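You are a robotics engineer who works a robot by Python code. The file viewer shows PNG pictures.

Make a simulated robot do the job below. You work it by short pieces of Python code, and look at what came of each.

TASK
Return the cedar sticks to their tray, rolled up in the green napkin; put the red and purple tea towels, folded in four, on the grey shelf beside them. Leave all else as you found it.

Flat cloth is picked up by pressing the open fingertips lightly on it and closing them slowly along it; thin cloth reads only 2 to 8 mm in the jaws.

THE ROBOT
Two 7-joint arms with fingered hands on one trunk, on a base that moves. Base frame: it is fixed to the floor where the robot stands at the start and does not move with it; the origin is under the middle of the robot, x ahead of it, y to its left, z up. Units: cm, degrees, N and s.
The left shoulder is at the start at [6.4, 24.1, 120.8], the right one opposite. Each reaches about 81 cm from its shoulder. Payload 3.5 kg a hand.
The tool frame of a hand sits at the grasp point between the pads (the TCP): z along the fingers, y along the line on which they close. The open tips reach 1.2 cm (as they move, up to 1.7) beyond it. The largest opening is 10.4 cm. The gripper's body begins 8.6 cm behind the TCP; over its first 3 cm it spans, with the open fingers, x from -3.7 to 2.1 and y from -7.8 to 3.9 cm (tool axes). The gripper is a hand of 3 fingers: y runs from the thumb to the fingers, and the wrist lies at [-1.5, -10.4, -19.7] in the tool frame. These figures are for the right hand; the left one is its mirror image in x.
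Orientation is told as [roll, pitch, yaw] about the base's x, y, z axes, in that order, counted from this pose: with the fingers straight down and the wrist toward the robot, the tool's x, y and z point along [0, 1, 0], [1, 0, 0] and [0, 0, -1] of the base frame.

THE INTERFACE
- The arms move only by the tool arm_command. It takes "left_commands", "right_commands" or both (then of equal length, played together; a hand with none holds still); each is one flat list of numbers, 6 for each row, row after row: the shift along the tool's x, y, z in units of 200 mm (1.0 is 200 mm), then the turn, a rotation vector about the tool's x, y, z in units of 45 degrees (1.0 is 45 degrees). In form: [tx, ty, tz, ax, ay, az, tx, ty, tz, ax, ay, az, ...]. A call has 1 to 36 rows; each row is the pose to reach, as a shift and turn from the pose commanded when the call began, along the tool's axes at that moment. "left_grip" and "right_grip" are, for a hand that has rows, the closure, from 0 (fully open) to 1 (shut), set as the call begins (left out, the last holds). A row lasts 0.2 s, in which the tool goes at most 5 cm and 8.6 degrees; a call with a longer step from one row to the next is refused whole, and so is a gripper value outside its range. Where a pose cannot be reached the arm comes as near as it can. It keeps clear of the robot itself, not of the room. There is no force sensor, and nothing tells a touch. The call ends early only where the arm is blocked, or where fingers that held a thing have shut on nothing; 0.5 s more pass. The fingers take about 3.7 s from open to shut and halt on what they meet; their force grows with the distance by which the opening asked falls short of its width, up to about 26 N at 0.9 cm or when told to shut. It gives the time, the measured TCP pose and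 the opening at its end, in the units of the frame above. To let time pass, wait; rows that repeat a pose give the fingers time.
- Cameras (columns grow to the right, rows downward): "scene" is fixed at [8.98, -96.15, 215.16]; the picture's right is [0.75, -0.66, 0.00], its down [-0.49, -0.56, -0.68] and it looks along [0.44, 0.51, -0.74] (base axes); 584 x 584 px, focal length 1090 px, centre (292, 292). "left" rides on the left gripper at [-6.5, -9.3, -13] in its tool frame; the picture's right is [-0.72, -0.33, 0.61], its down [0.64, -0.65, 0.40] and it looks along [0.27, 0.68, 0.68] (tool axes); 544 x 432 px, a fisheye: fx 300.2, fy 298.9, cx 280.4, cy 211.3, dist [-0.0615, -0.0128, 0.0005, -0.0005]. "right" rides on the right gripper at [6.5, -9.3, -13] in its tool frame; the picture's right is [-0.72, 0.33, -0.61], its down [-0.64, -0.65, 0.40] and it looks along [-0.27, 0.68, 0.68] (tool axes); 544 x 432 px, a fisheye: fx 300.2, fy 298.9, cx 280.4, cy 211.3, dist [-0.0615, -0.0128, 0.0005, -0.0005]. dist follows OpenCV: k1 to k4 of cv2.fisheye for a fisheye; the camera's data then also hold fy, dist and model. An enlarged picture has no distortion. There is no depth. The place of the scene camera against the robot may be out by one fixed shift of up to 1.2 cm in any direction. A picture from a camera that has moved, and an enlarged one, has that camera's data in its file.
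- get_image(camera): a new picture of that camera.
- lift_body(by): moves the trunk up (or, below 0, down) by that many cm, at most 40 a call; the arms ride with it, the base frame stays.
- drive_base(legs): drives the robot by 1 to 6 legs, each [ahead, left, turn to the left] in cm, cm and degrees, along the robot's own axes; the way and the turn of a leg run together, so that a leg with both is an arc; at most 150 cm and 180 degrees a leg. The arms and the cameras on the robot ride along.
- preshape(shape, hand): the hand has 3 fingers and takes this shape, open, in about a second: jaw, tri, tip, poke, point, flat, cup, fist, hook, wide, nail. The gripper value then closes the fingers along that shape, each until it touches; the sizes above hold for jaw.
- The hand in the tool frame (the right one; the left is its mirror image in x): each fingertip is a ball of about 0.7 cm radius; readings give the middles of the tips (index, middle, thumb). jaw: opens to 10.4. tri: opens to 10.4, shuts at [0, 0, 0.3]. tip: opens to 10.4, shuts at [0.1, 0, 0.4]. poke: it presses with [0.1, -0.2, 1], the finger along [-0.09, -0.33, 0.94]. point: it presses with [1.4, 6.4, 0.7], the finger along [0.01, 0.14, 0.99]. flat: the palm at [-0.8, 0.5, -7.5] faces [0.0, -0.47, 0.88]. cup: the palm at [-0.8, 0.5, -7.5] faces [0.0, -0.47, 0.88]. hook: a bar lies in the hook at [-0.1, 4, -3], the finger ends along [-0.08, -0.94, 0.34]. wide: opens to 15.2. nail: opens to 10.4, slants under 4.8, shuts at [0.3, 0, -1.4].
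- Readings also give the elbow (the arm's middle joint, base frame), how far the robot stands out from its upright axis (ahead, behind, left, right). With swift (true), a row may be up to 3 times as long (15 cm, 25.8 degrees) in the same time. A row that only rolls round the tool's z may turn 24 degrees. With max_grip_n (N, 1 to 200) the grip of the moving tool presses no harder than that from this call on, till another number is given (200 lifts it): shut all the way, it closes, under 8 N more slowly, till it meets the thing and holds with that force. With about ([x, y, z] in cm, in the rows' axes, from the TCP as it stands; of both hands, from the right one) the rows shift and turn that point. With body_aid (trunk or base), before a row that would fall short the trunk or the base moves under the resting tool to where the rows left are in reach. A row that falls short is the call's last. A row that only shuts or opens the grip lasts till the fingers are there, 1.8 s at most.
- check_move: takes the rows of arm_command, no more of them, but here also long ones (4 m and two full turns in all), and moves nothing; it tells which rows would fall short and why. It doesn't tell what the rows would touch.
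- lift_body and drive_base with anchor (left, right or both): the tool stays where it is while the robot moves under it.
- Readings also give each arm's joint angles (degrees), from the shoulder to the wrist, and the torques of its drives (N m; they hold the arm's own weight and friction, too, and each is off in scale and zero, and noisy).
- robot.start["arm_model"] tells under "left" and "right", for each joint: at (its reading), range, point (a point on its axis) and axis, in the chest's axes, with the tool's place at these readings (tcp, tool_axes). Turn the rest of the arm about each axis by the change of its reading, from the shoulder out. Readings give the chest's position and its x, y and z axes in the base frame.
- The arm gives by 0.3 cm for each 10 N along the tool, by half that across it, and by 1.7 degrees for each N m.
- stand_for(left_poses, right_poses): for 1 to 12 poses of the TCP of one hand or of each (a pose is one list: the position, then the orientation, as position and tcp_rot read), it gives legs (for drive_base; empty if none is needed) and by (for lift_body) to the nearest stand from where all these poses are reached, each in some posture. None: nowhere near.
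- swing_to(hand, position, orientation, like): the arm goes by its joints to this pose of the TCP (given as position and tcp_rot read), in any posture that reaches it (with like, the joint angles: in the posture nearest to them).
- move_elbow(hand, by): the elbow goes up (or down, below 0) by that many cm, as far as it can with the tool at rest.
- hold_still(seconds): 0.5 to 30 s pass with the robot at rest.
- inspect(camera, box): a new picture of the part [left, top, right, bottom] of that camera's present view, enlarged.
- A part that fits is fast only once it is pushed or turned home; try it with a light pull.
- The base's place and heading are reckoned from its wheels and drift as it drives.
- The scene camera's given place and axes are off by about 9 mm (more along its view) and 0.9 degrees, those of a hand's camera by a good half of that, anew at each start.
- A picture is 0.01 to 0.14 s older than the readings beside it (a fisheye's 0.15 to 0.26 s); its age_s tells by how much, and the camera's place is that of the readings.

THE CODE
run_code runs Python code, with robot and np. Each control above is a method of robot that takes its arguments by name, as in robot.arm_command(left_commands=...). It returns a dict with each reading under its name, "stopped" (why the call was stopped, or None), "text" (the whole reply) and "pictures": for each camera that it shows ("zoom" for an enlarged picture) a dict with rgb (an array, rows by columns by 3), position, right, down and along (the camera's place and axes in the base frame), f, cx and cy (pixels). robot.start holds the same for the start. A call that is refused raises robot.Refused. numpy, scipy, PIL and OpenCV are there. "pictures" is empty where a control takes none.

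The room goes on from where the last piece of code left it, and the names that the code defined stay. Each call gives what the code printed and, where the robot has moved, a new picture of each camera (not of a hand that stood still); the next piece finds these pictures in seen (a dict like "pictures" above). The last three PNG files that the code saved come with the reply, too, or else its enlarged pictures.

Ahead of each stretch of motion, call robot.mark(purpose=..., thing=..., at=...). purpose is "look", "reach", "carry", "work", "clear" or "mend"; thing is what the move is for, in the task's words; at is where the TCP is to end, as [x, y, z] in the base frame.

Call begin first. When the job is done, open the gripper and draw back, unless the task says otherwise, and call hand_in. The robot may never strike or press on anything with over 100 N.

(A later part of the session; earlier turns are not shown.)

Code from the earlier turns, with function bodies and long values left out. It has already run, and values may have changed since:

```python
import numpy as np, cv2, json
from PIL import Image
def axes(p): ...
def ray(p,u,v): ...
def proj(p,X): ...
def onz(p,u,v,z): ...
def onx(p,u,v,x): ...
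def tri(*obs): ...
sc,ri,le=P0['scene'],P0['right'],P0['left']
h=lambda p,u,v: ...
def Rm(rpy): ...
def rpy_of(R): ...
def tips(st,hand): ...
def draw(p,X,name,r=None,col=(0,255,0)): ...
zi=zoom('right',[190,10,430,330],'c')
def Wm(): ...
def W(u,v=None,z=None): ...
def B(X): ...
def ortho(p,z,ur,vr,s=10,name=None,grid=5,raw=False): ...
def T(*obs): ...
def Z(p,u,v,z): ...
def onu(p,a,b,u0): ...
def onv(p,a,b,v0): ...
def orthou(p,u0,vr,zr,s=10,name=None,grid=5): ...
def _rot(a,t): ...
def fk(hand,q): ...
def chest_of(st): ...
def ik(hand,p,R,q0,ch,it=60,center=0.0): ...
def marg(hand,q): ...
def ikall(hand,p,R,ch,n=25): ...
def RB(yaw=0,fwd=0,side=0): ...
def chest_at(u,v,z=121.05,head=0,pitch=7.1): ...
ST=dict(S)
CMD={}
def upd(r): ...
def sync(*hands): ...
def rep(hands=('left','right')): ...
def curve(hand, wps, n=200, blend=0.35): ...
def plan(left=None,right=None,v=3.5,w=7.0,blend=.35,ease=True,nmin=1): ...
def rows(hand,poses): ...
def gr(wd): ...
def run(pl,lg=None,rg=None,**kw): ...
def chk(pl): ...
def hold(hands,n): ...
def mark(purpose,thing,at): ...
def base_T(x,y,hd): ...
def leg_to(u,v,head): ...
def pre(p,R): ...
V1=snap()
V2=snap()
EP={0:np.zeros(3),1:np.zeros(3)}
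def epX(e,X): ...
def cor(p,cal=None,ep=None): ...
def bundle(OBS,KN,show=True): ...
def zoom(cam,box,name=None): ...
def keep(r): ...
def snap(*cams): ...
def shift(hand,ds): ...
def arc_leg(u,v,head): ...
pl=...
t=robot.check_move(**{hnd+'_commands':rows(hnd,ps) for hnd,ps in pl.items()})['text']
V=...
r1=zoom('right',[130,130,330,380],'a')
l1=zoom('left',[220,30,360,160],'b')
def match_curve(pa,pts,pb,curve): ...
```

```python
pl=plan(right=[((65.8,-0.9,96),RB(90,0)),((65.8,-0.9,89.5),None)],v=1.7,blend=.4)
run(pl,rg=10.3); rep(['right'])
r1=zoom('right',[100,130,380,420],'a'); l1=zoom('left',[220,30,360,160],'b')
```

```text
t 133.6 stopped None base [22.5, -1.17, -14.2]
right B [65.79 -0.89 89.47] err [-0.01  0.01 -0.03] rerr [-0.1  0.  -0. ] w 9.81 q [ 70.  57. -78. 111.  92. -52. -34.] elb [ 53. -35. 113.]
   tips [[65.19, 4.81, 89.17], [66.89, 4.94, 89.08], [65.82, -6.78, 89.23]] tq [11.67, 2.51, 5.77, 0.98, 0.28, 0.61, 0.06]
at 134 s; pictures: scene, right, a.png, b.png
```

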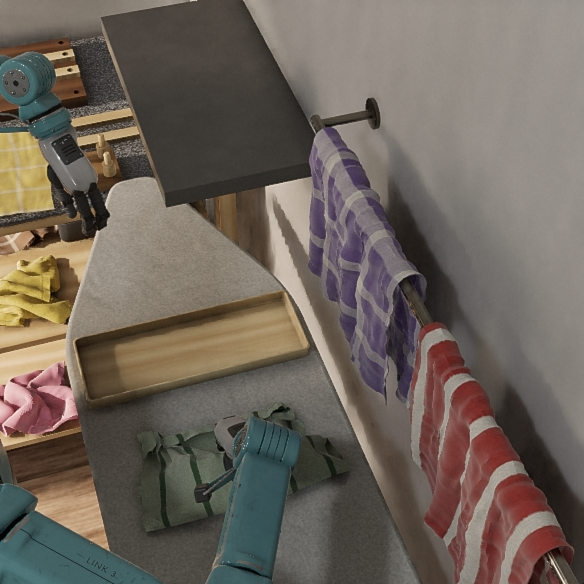

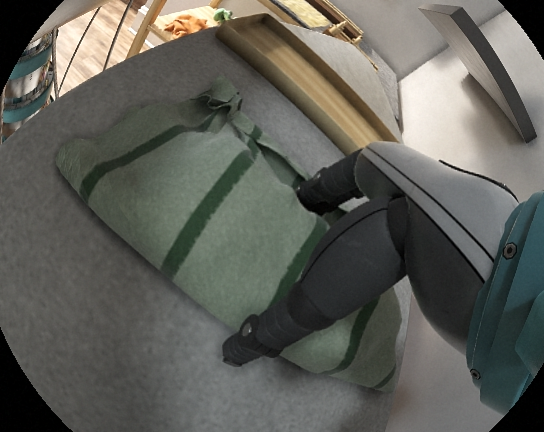

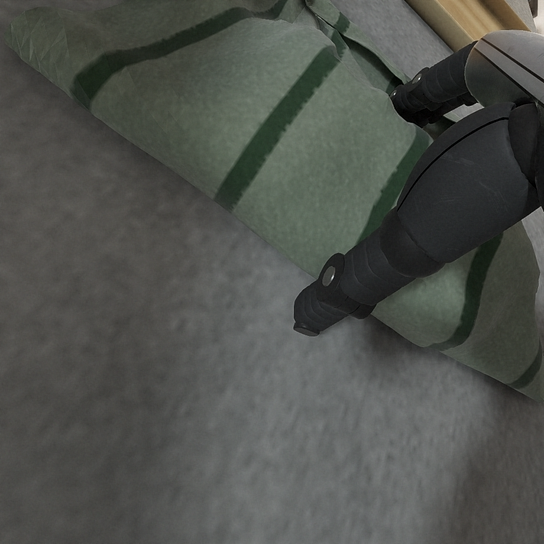

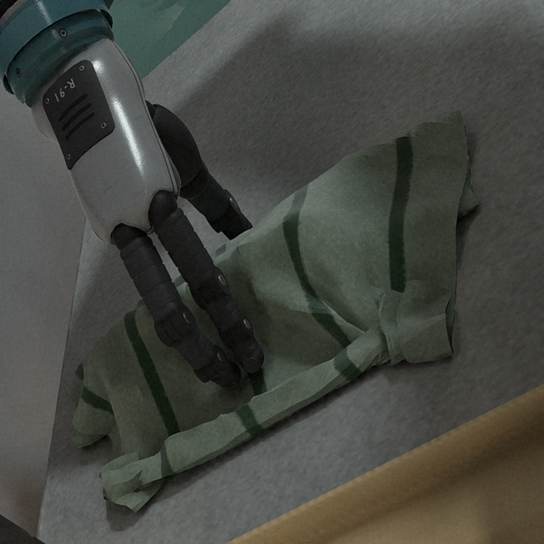

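```python
ds=[(0,-min(.6,.12*(i+1)),0.05) for i in range(9)]
run({'right':shift('right',ds)},rg=0,max_grip_n=12); rep(['right']); print(ST['right_fingertips'])
r1=zoom('right',[100,130,380,420],'a'); l1=zoom('left',[220,30,360,160],'b')
```

```text
t 135.9 stopped None base [22.51, -1.17, -14.2]
right B [65.8  -1.45 89.5 ] err [-0.    0.05 -0.05] rerr [-0.1 -0.1  0.1] w 7.28 q [ 70.  58. -78. 111.  93. -52. -35.] elb [ 52. -35. 113.]
   tips [[65.13, 4.17, 89.09], [66.93, 2.04, 88.95], [65.79, -5.63, 89.21]] tq [11.9, 2.19, 6.05, 1.22, 0.43, 0.57, 0.13]
[[0.68, 5.62, 0.42], [-1.12, 3.49, 0.56], [0.0, -4.18, 0.28]]
at 137 s; pictures: scene, right, a.png, b.png
```

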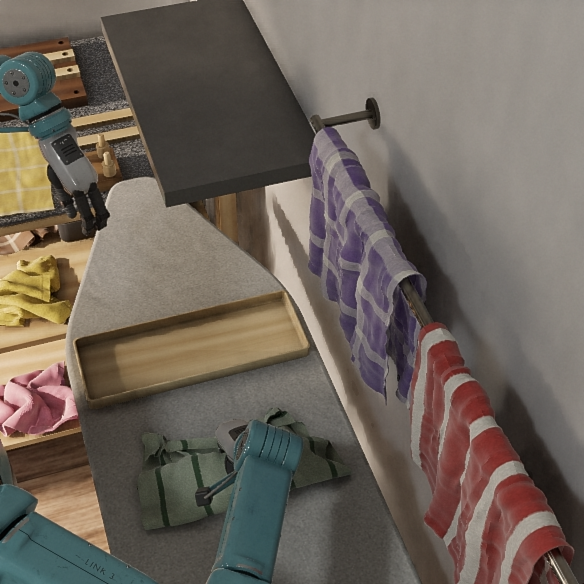

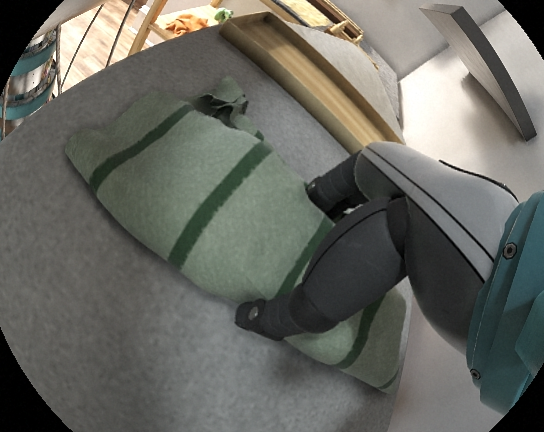

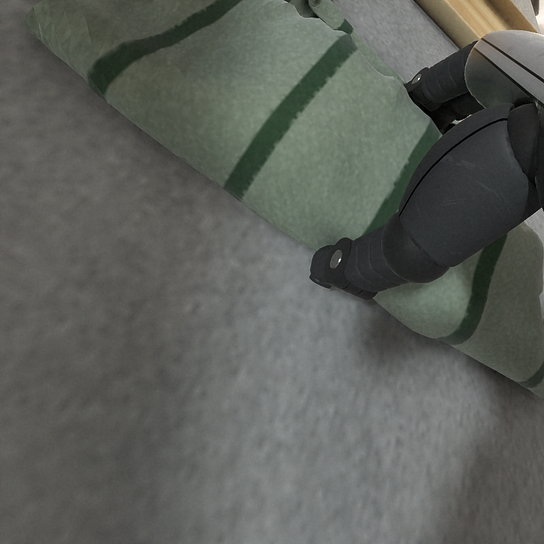

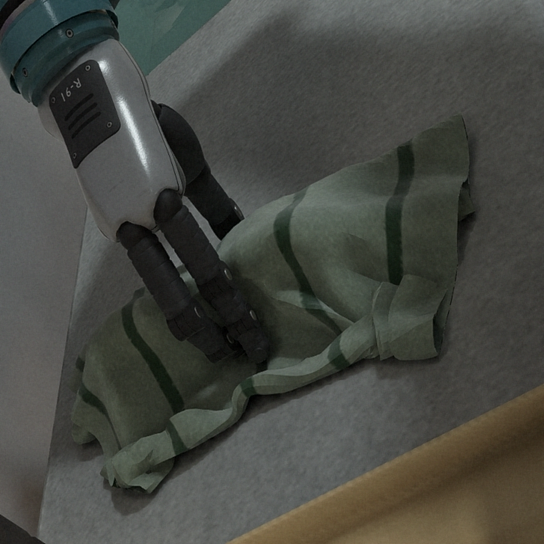

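```python
mark('carry','rolled napkin with the sticks',(66,24.8,90.0))
ds=[(0,0,.2),(0,0,.4),(0,0,.5),(0,0,.5),(0,0,.5)]
run({'right':shift('right',ds)},rg=0,max_grip_n=18); rep(['right']); print(ST['right_fingertips'])
r1=zoom('right',[100,130,380,420],'a'); l1=zoom('left',[220,30,360,160],'b')
```

```text
t 138.0 stopped None base [22.51, -1.17, -14.2]
right B [65.82 -1.47 90.  ] err [ 0.02  0.03 -0.05] rerr [-0.1 -0.1  0.1] w 6.43 q [ 70.  58. -78. 112.  93. -53. -35.] elb [ 52. -35. 113.]
   tips [[65.19, 2.52, 89.5], [67.01, 2.38, 89.57], [65.64, -4.99, 89.71]] tq [12.28, 3.05, 6.23, 1.01, 0.43, 0.62, 0.1]
[[0.63, 3.98, 0.51], [-1.19, 3.85, 0.44], [0.17, -3.52, 0.28]]
at 139 s; pictures: scene, right, a.png, b.png
```

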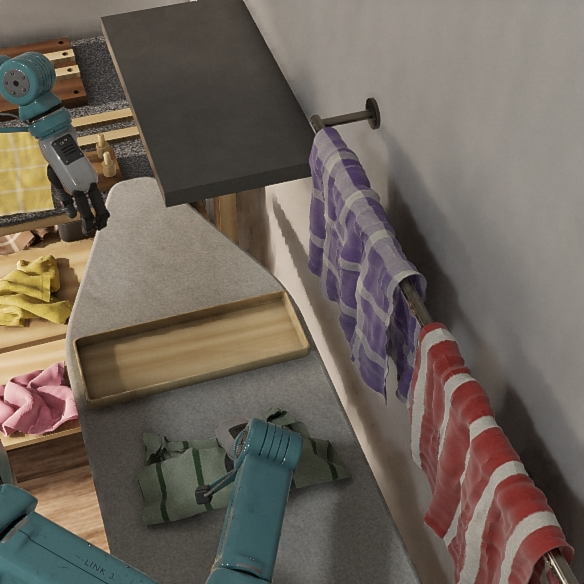

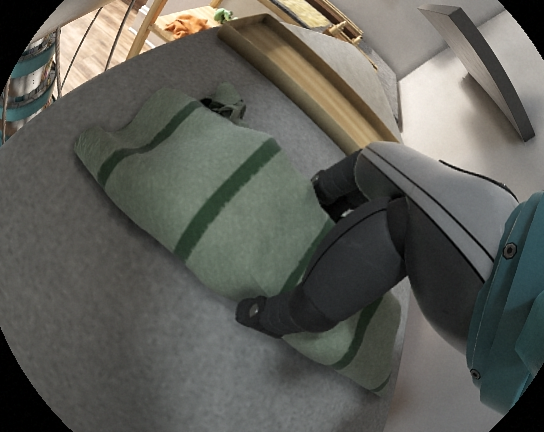

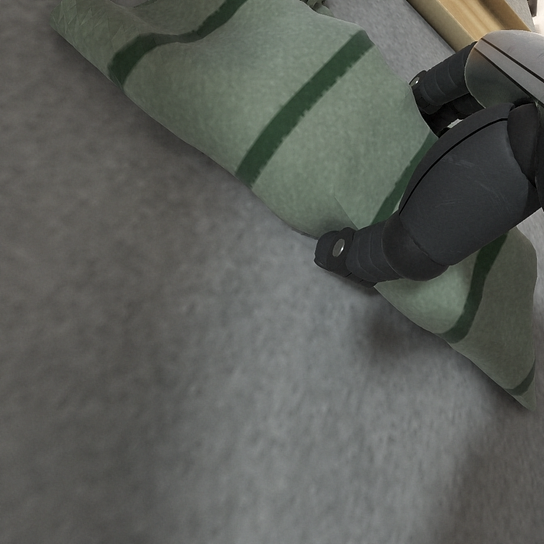

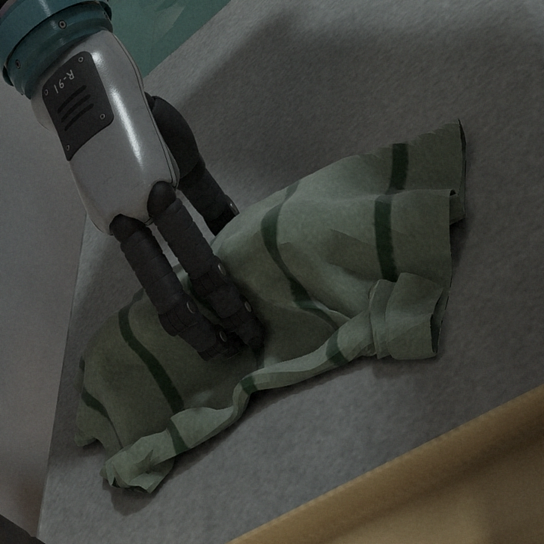

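```python
pl=plan(right=[((65.8,-1.3,93),None),((65.9,1.5,97.5),RB(90,0,-6))],v=1.4,blend=.5)
run(pl); rep(['right']); print(ST['right_fingertips'])
r1=zoom('right',[60,100,400,432],'a'); l1=zoom('left',[200,10,370,170],'b'); s1=zoom('scene',[100,360,380,584],'c')
```

```text
t 143.8 stopped None base [22.5, -1.17, -14.2]
right B [65.95  1.54 97.49] err [ 0.05  0.04 -0.01] rerr [ 0.  -0.1  0.1] w 6.34 q [ 83.  51. -77. 113.  93. -66. -20.] elb [ 56. -32. 116.]
   tips [[65.48, 5.38, 96.51], [67.16, 5.16, 96.65], [65.77, -1.99, 97.58]] tq [13.05, 0.71, 6.37, 0.17, 0.27, 0.72, 0.09]
[[0.47, 3.92, 0.57], [-1.21, 3.69, 0.46], [0.17, -3.52, 0.28]]
at 145 s; pictures: scene, right, a.png, b.png, c.png
```

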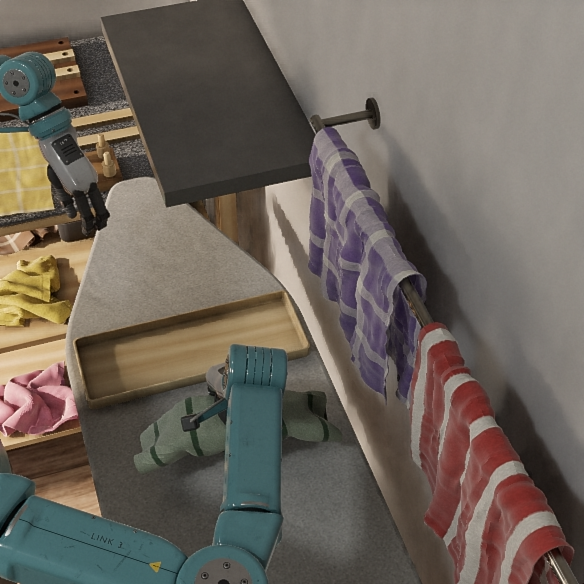

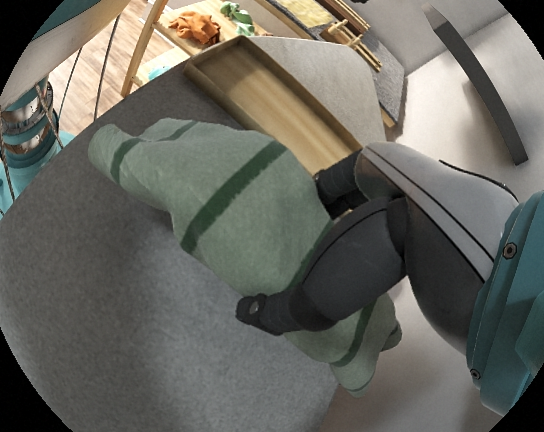

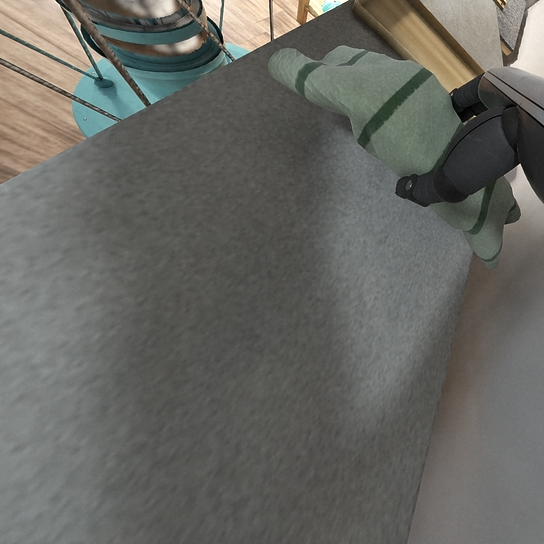

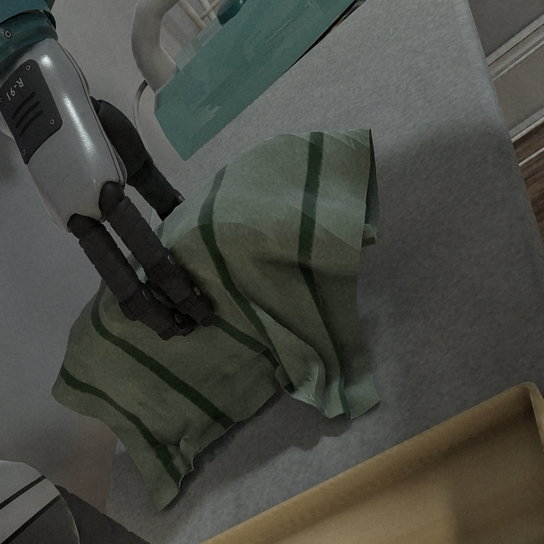

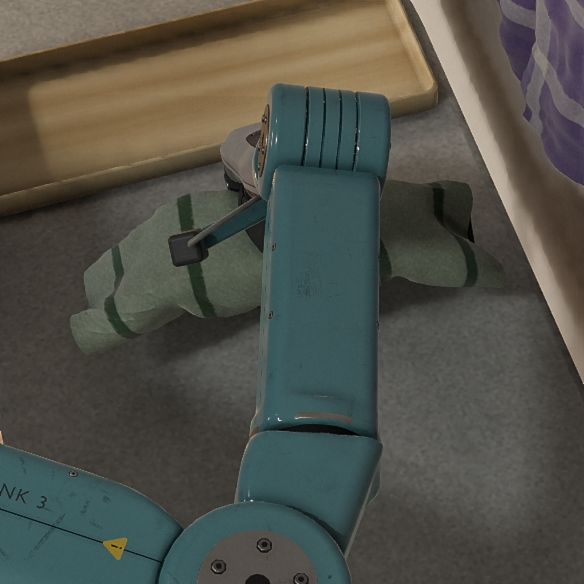

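```python
pl=plan(right=[((65.8,7.5,93.9),RB(90,0,-17)),((65.8,16.5,93.6),RB(90,0,-20)),((65.8,23.8,91.6),RB(90,0,-20))],v=1.6,w=5,blend=.4)
t=robot.check_move(right_commands=rows('right',pl['right']))['text']; print(t)
if 'every row' in t:
    run(pl); rep(['right']); print(ST['right_fingertips'])
    r1=zoom('right',[60,100,400,432],'a'); l1=zoom('left',[200,80,430,290],'b'); s1=zoom('scene',[50,260,330,450],'c')
```

```text
every row is in reach
right fingertips at the last pose, as now bent (base frame): [[70.7, -1.6, 89.7], [72.2, -2.5, 89.8], [68.3, -8.0, 92.5]]
t 151.9 stopped None base [22.5, -1.17, -14.2]
right B [65.75 23.79 91.53] err [-0.05 -0.01 -0.07] rerr [ 0.4 -0.2  0.1] w 6.05 q [ 85.  -1. -87.  70.  80. -72.  -9.] elb [ 60.  -6. 115.]
   tips [[65.3, 27.18, 89.63], [66.83, 27.0, 89.75], [65.42, 20.46, 92.46]] tq [16.43, -1.01, 5.29, 0.56, 0.34, 0.47, 0.06]
[[0.46, 3.84, 0.6], [-1.07, 3.63, 0.55], [0.32, -3.44, 0.29]]
at 153 s; pictures: scene, right, a.png, b.png, c.png
```

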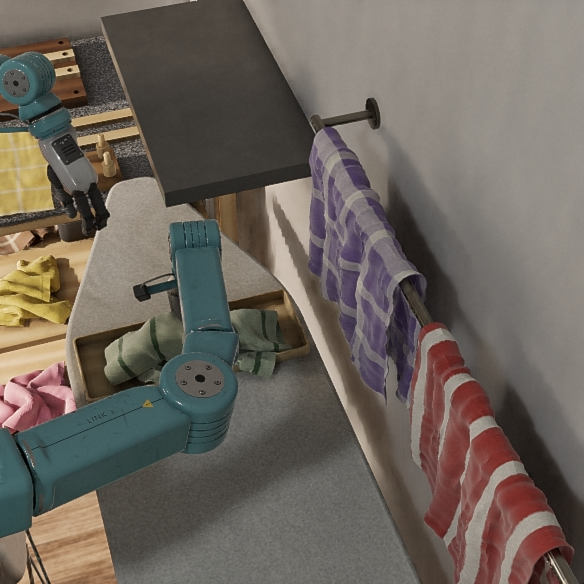

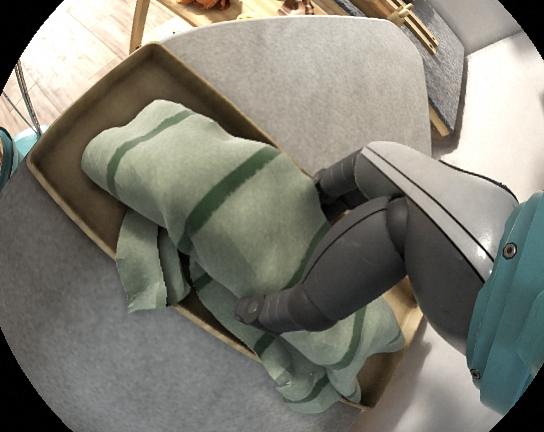

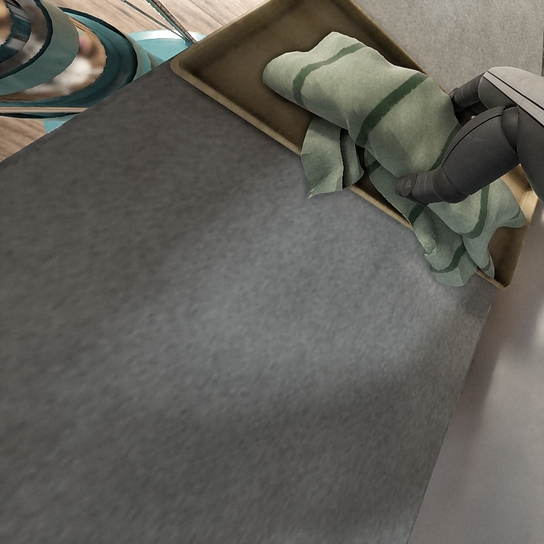

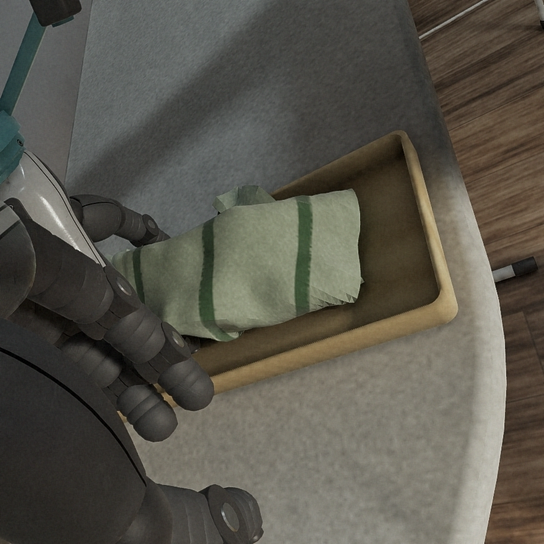

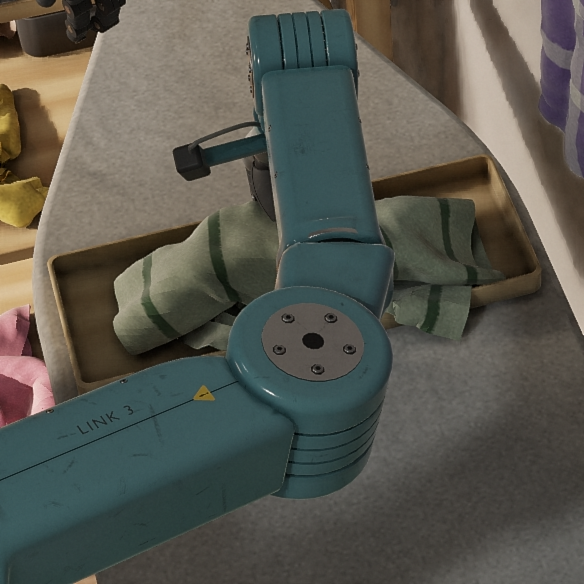

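```python
pl=plan(right=[((65.6,25.2,92.6),RB(90,0,-16)),((65.4,27.3,93.0),RB(90,0,-11))],v=1.1,w=4,blend=.4)
run(pl); rep(['right']); print(ST['right_fingertips'])
r1=zoom('right',[90,130,380,420],'a'); s1=zoom('scene',[50,260,330,450],'c')
```

```text
t 157.6 stopped None base [22.5, -1.17, -14.2]
right B [65.4  27.32 92.95] err [ 0.    0.02 -0.05] rerr [ 0.   0.1 -0.1] w 6.02 q [ 84.  -1. -84.  71.  80. -66. -10.] elb [ 60.  -6. 114.]
   tips [[64.93, 30.98, 91.63], [66.46, 30.78, 91.72], [65.09, 23.89, 93.32]] tq [16.01, -1.13, 6.23, 1.19, 0.07, 0.76, 0.12]
[[0.46, 3.84, 0.6], [-1.07, 3.63, 0.55], [0.32, -3.44, 0.29]]
at 158 s; pictures: scene, right, a.png, c.png
```

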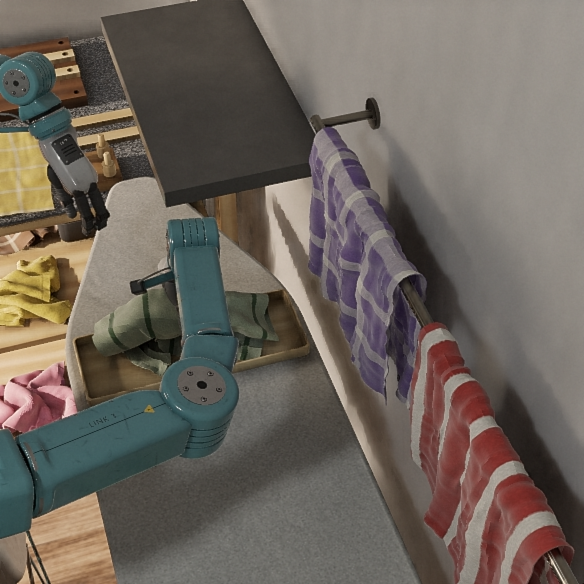

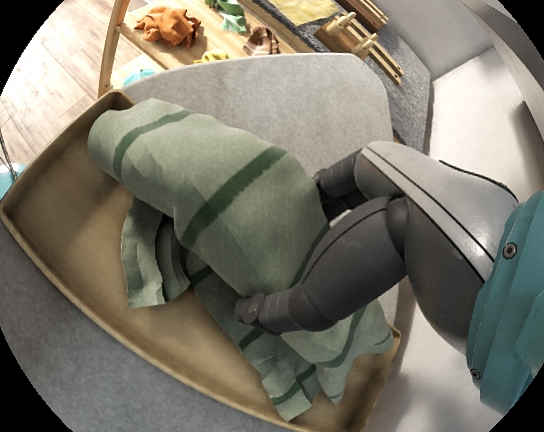

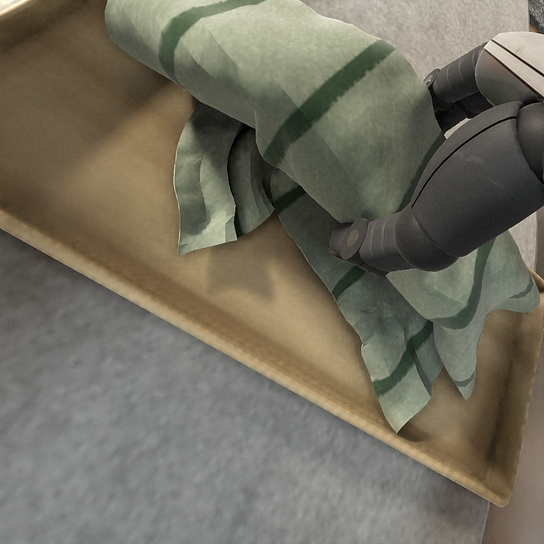

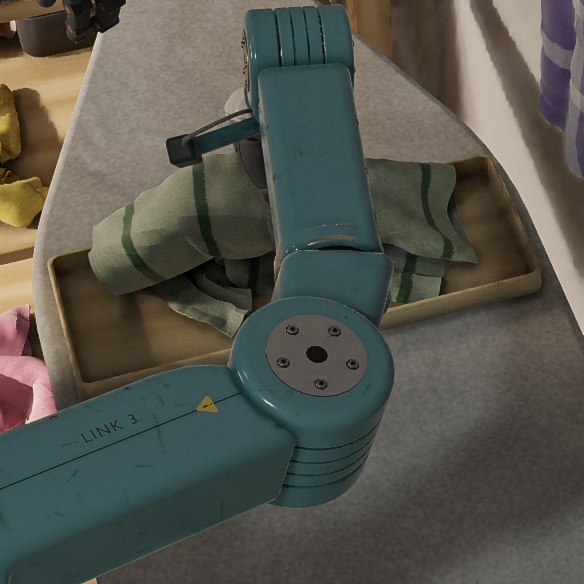

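```python
V=snap(); ortho(V['right'],90.1,(46,86),(14,36),22,'a',grid=2); ortho(V['left'],90.1,(46,86),(14,36),22,'b',grid=2); ortho(V['scene'],90.1,(46,86),(14,36),22,'c',grid=2);
```

```text
at 162 s; pictures: a.png, b.png, c.png
```

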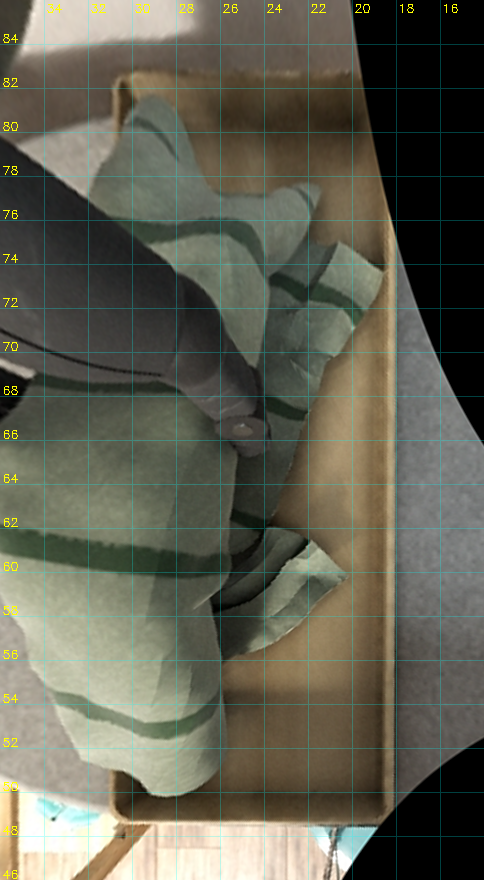

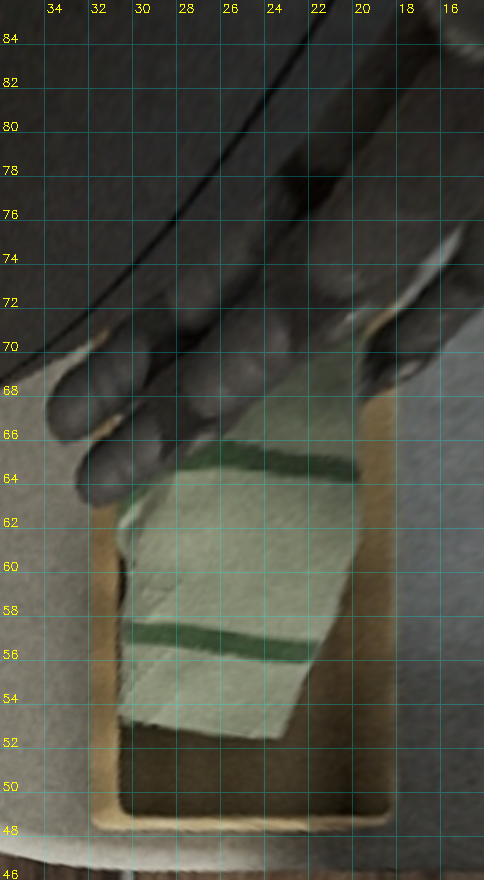

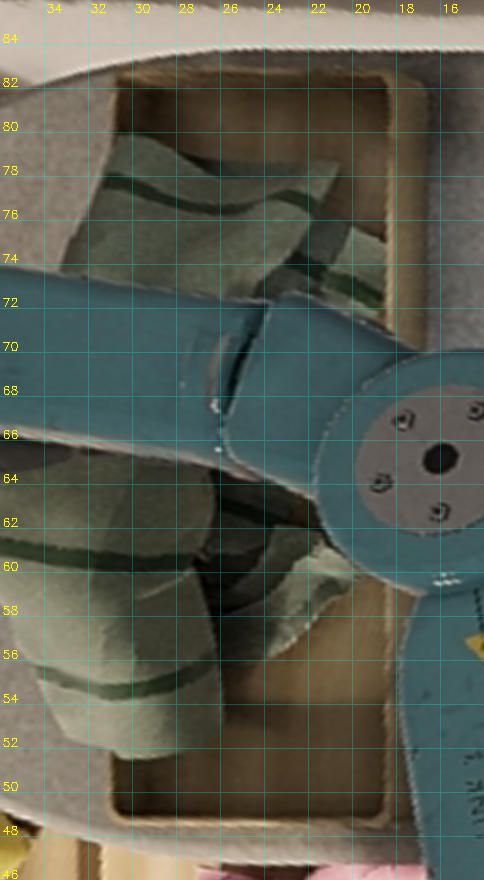

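```python
pl=plan(right=[((65.5,25.2,92.0),RB(92,0,-4)),((65.5,24.9,89.95),RB(93,0,0))],v=.9,w=4,blend=.4)
run(pl); rep(['right']); print(ST['right_fingertips'])
r1=zoom('right',[60,100,400,432],'a'); s1=zoom('scene',[50,260,330,450],'c'); l1=zoom('left',[200,80,430,290],'b')
```

```text
t 166.2 stopped None base [22.5, -1.17, -14.2]
right B [65.52 24.98 90.24] err [0.02 0.08 0.29] rerr [-0.3 -0.2  0. ] w 6.05 q [ 77.  11. -82.  82.  79. -54. -16.] elb [ 60. -12. 111.]
   tips [[64.87, 28.79, 89.66], [66.4, 28.66, 89.71], [65.39, 21.45, 89.92]] tq [12.49, 0.14, 3.58, 0.89, -0.02, -0.01, 0.1]
[[0.46, 3.84, 0.6], [-1.07, 3.63, 0.55], [0.32, -3.52, 0.3]]
at 168 s; pictures: scene, right, a.png, c.png, b.png
```

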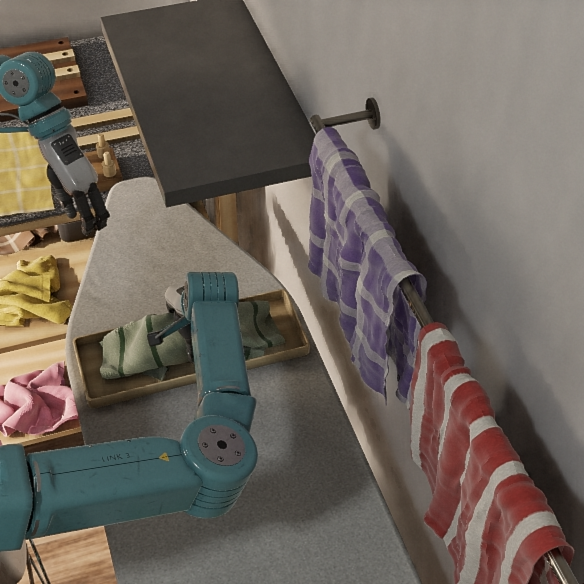

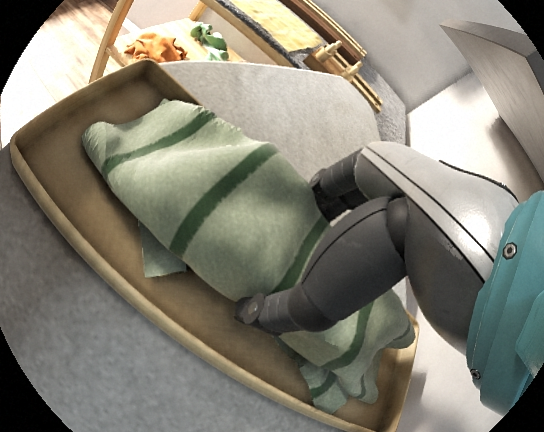

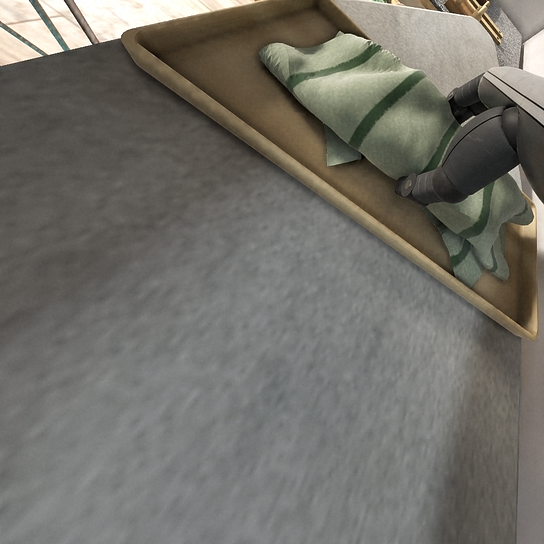

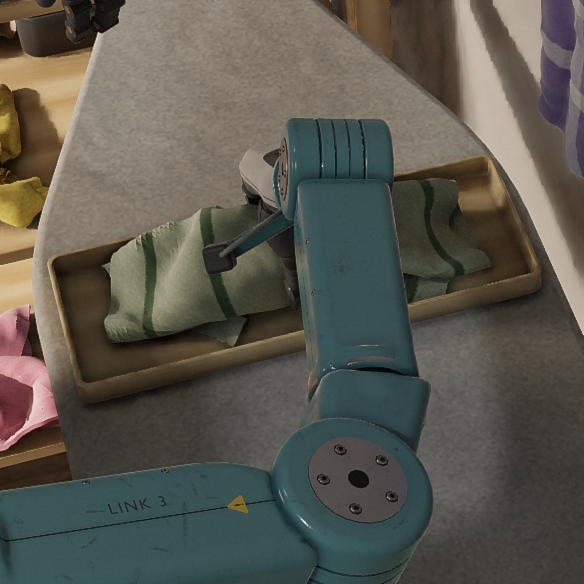

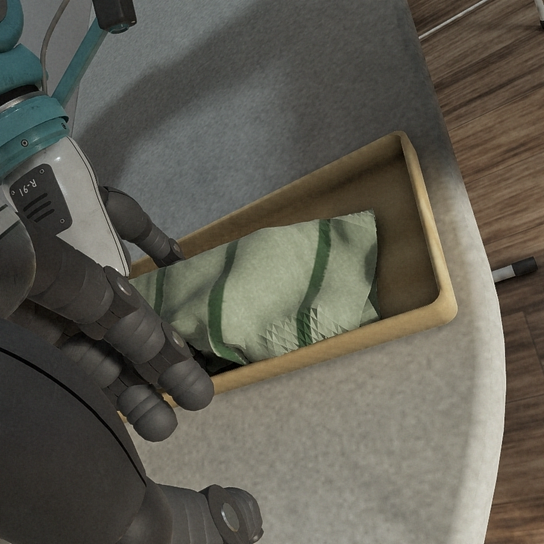

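```python
mark('clear','rolled napkin with the sticks',(63,18,104))
ds=[(0,0,.1),(0,-.05,.2),(0,-.1,.25),(0,-.1,.3)]
run({'right':shift('right',ds)},rg=7.4)
pl=plan(right=[((65.5,24.8,97),None),((63,17,105),RB(70,0))],v=2.2,blend=.35)
run(pl); rep(['right'])
r1=zoom('right',[100,130,400,432],'a'); s1=zoom('scene',[50,260,330,450],'c'); l1=zoom('left',[200,80,430,290],'b')
```

```text
t 172.2 stopped None base [22.51, -1.17, -14.2]
right B [ 62.97  17.01 105.  ] err [-0.03  0.01 -0.  ] rerr [-0.2  0.  -0.1] w 7.38 q [ 91.  27. -76. 114.  73. -70.  28.] elb [ 61. -21. 119.]
   tips [[63.92, 21.41, 104.69], [65.46, 20.85, 104.57], [61.46, 12.79, 104.69]] tq [14.78, -0.44, 6.25, -0.34, -0.14, 0.57, 0.06]
at 172 s; pictures: scene, right, a.png, c.png, b.png
```

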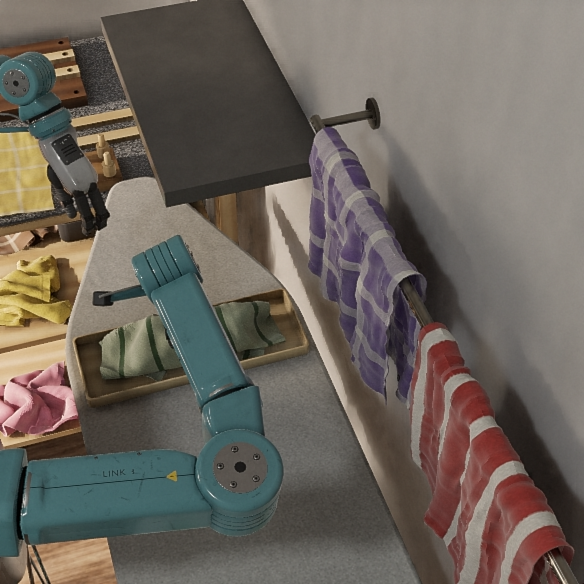

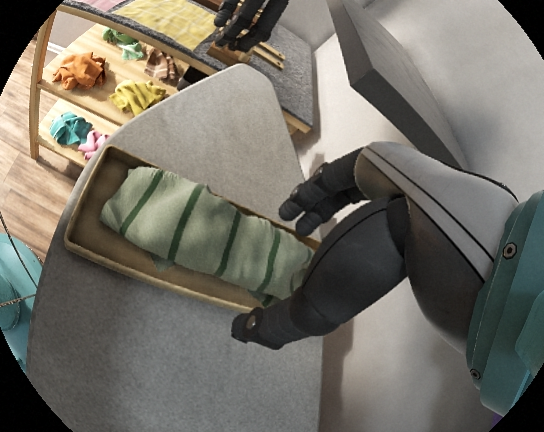

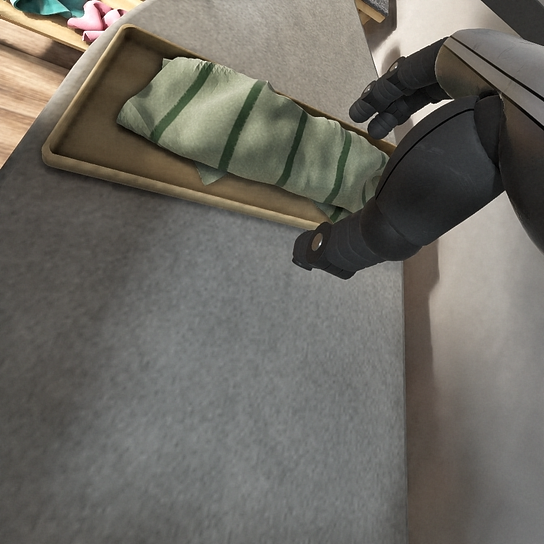

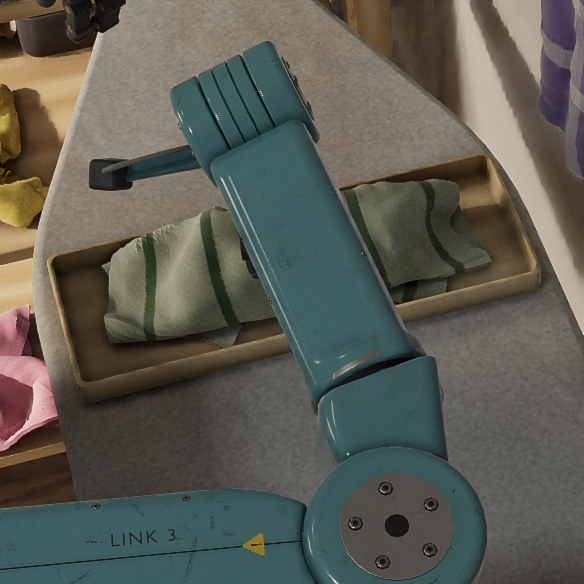

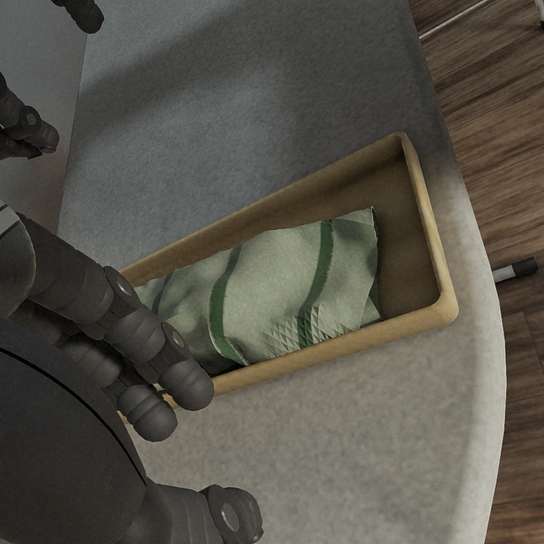

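```python
lt=zoom('left',[0,0,200,130],'a'); st=zoom('scene',[290,110,450,420],'b'); st2=zoom('scene',[390,310,584,584],'c')
```

```text
at 172 s; pictures: a.png, b.png, c.png
```

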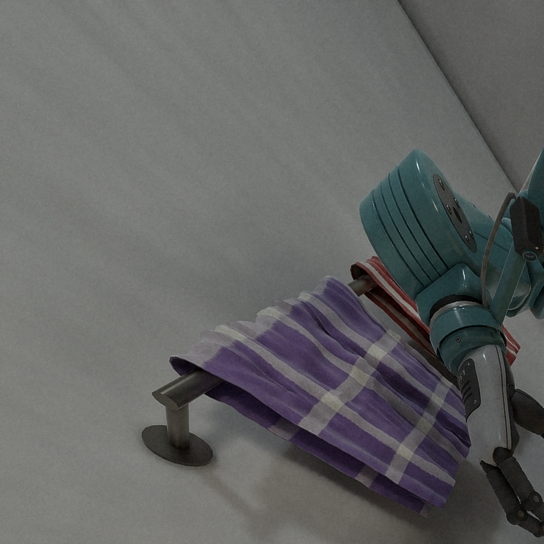

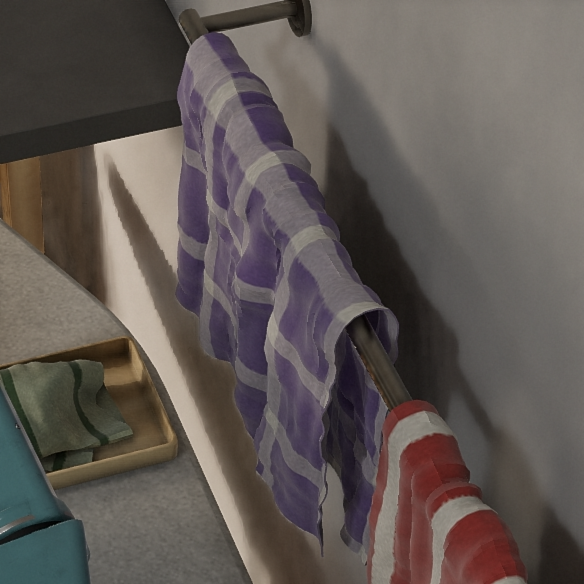

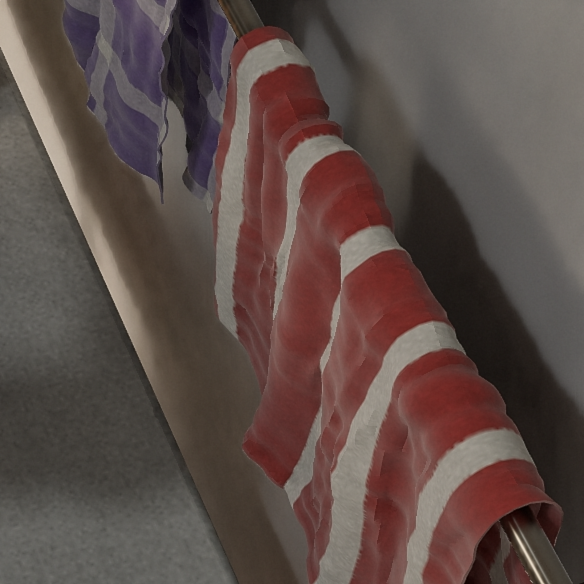

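```python
def crop(p,box,name,s=4):
    im=p['rgb'][box[1]:box[3],box[0]:box[2]]; Image.fromarray(im).resize((im.shape[1]*s,im.shape[0]*s),Image.LANCZOS).save(name+'.png')
crop(V1['left'],(10,0,180,160),'a',5); crop(V2['left'],(0,0,180,190),'b',5); crop(ri,(190,10,430,340),'c',3)
```

```text
at 172 s; pictures: a.png, b.png, c.png
```

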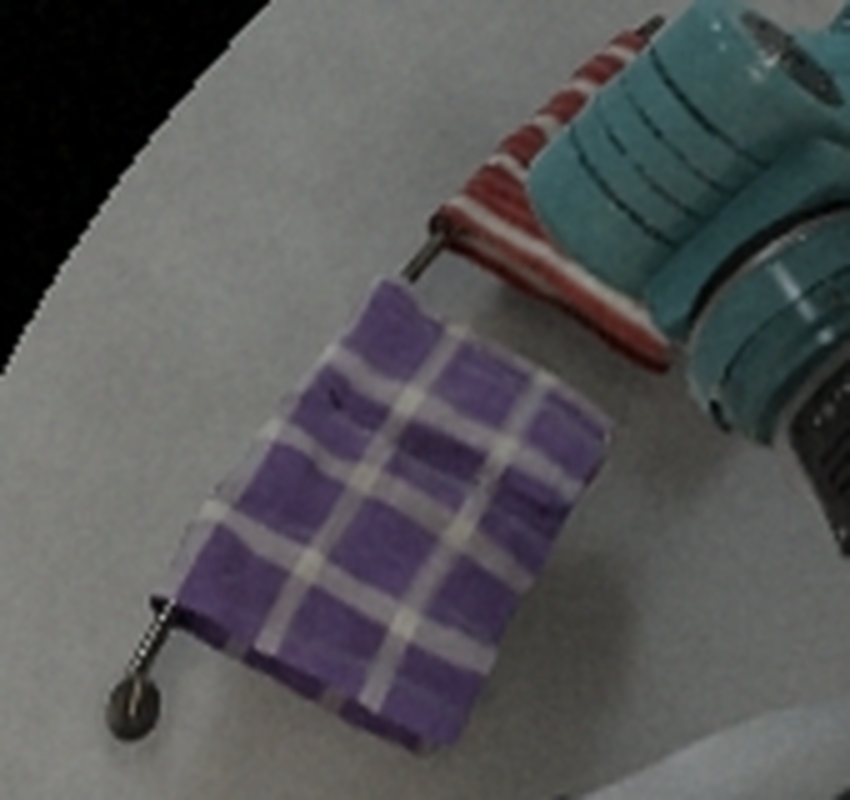

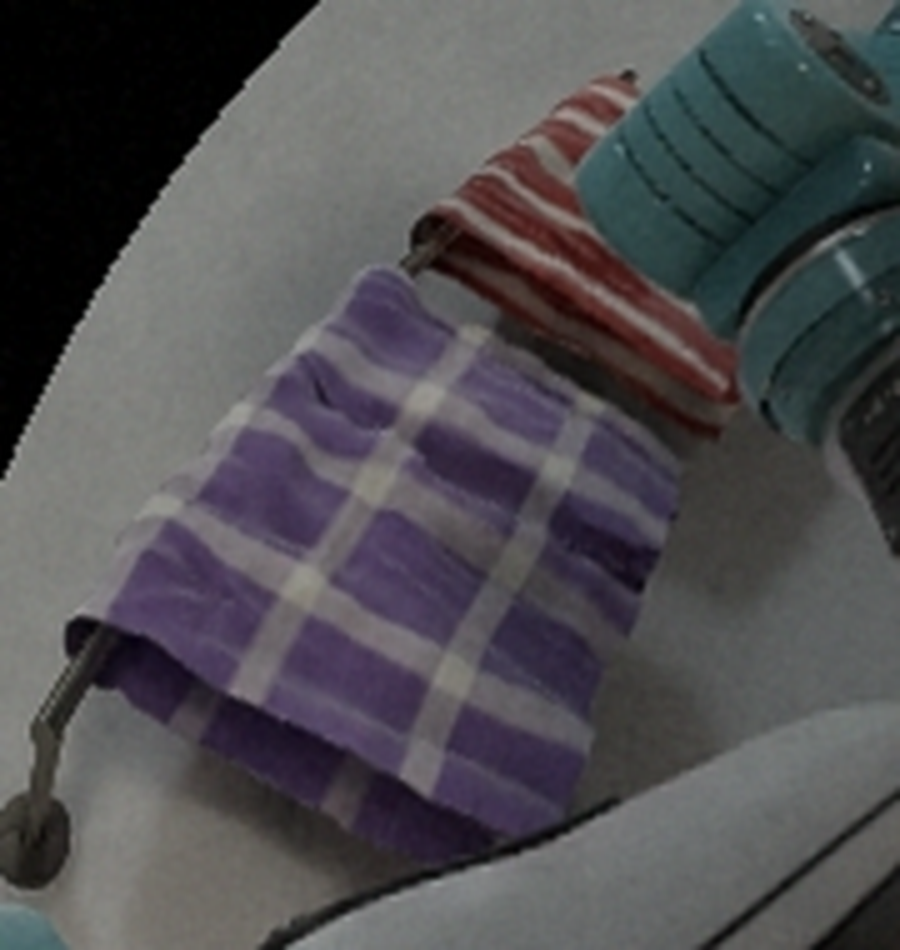

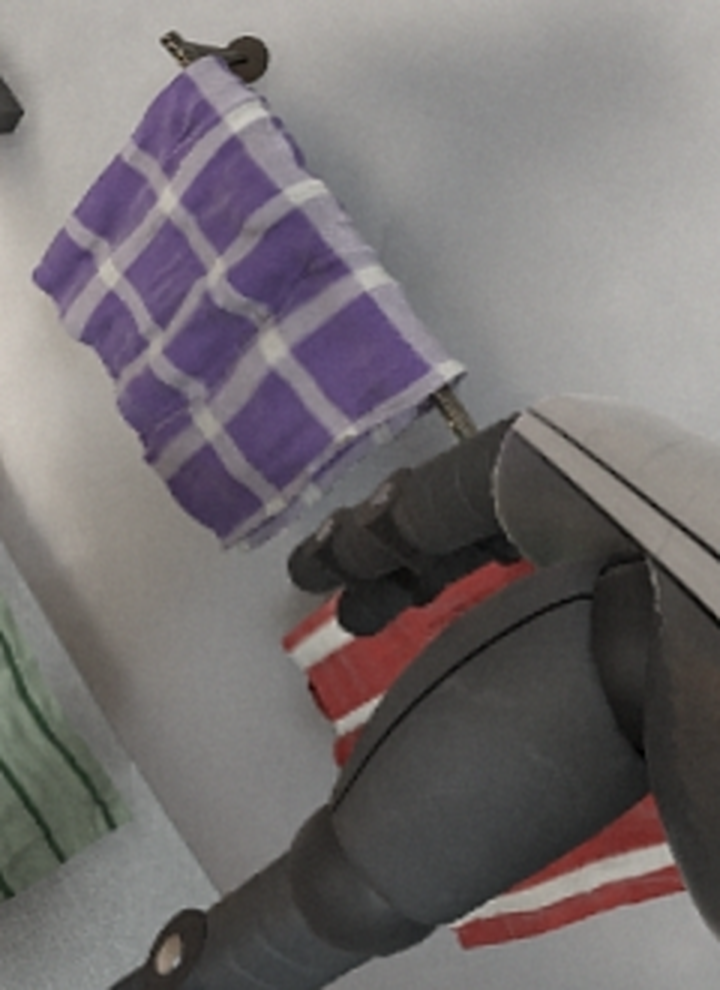

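```python
print('rail end',T((lt,168,400),(st,190,19)))
print('purple front BL',T((lt,443,503),(st,176,297)),' back BL on v=13.5',onv(lt,426,517,13.5),onv(lt,443,503,13.5))
print('purple front BR',T((st,322,556),(zi,192,344)),' back BR',T((st,361,556),(zi,200,343)), onv(st,322,556,-11.5),onv(st,361,556,-11.5))
print('loop right end', [onv(st,*a,-11.3) for a in[(332,345),(350,318),(378,307),(397,322),(390,360)]])
print('loop left end', [onv(lt,*a,14.3) for a in[(170,360),(200,366),(225,385),(185,378)]])
print('rail between', onu(st,362,328,83.2), onu(st,400,400,83.2),'red left top',onu(st,415,401,83.6))
print('red right top',onu(st2,530,500,83.6),onu(st2,515,520,83.2))
print('red',T((V2['left'],738/5,402/5),(st2,218,315)),T((V2['left'],718/5,438/5),(st2,218,315)))
print([onv(V2['left'],*a,-17.5) for a in[(738/5,402/5),(718/5,438/5),(416/5,228/5)]], onu(V1['left'],660/5,20/5,83.2))
sh=zoom('scene',[90,0,330,220],'a')
b1=zoom('right',[20,0,330,180],'b')
```

```text
rail end (array([ 83.21,  18.13, 132.84]), array([0.11, 0.11]))
purple front BL (array([ 80.54,  12.79, 112.7 ]), array([0.12, 0.12]))  back BL on v=13.5 [ 83.98  13.5  113.16] [ 79.66  13.5  112.73]
purple front BR (array([ 81.58, -12.65, 113.91]), array([0.08, 0.08]))  back BR (array([ 84.14, -12.97, 113.21]), array([0.06, 0.06])) [ 82.13 -11.5  112.13] [ 84.91 -11.5  110.98]
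loop right end [array([ 81.54, -11.3 , 131.75]), array([ 82.5 , -11.3 , 133.64]), array([ 84.18, -11.3 , 133.99]), array([ 85.49, -11.3 , 132.34]), array([ 85.35, -11.3 , 129.2 ])]
loop left end [array([ 82.88,  14.3 , 134.42]), array([ 81.43,  14.3 , 132.77]), array([ 81.82,  14.3 , 131.3 ]), array([ 83.96,  14.3 , 133.62])]
rail between [ 83.2  -11.54 132.83] [ 83.2  -17.04 132.55] red left top [ 83.6  -18.   133.34]
red right top [ 83.6  -44.83 132.97] [ 83.2  -44.81 131.57]
red (array([ 81.87, -19.86, 112.3 ]), array([0.28, 0.28])) (array([ 82.87, -18.87, 111.61]), array([0.53, 0.53]))
[array([ 80.26, -17.5 , 112.51]), array([ 82.58, -17.5 , 112.05]), array([ 82.21, -17.5 , 133.78])] [ 83.2  -47.73 135.91]
at 172 s; pictures: a.png, b.png
```

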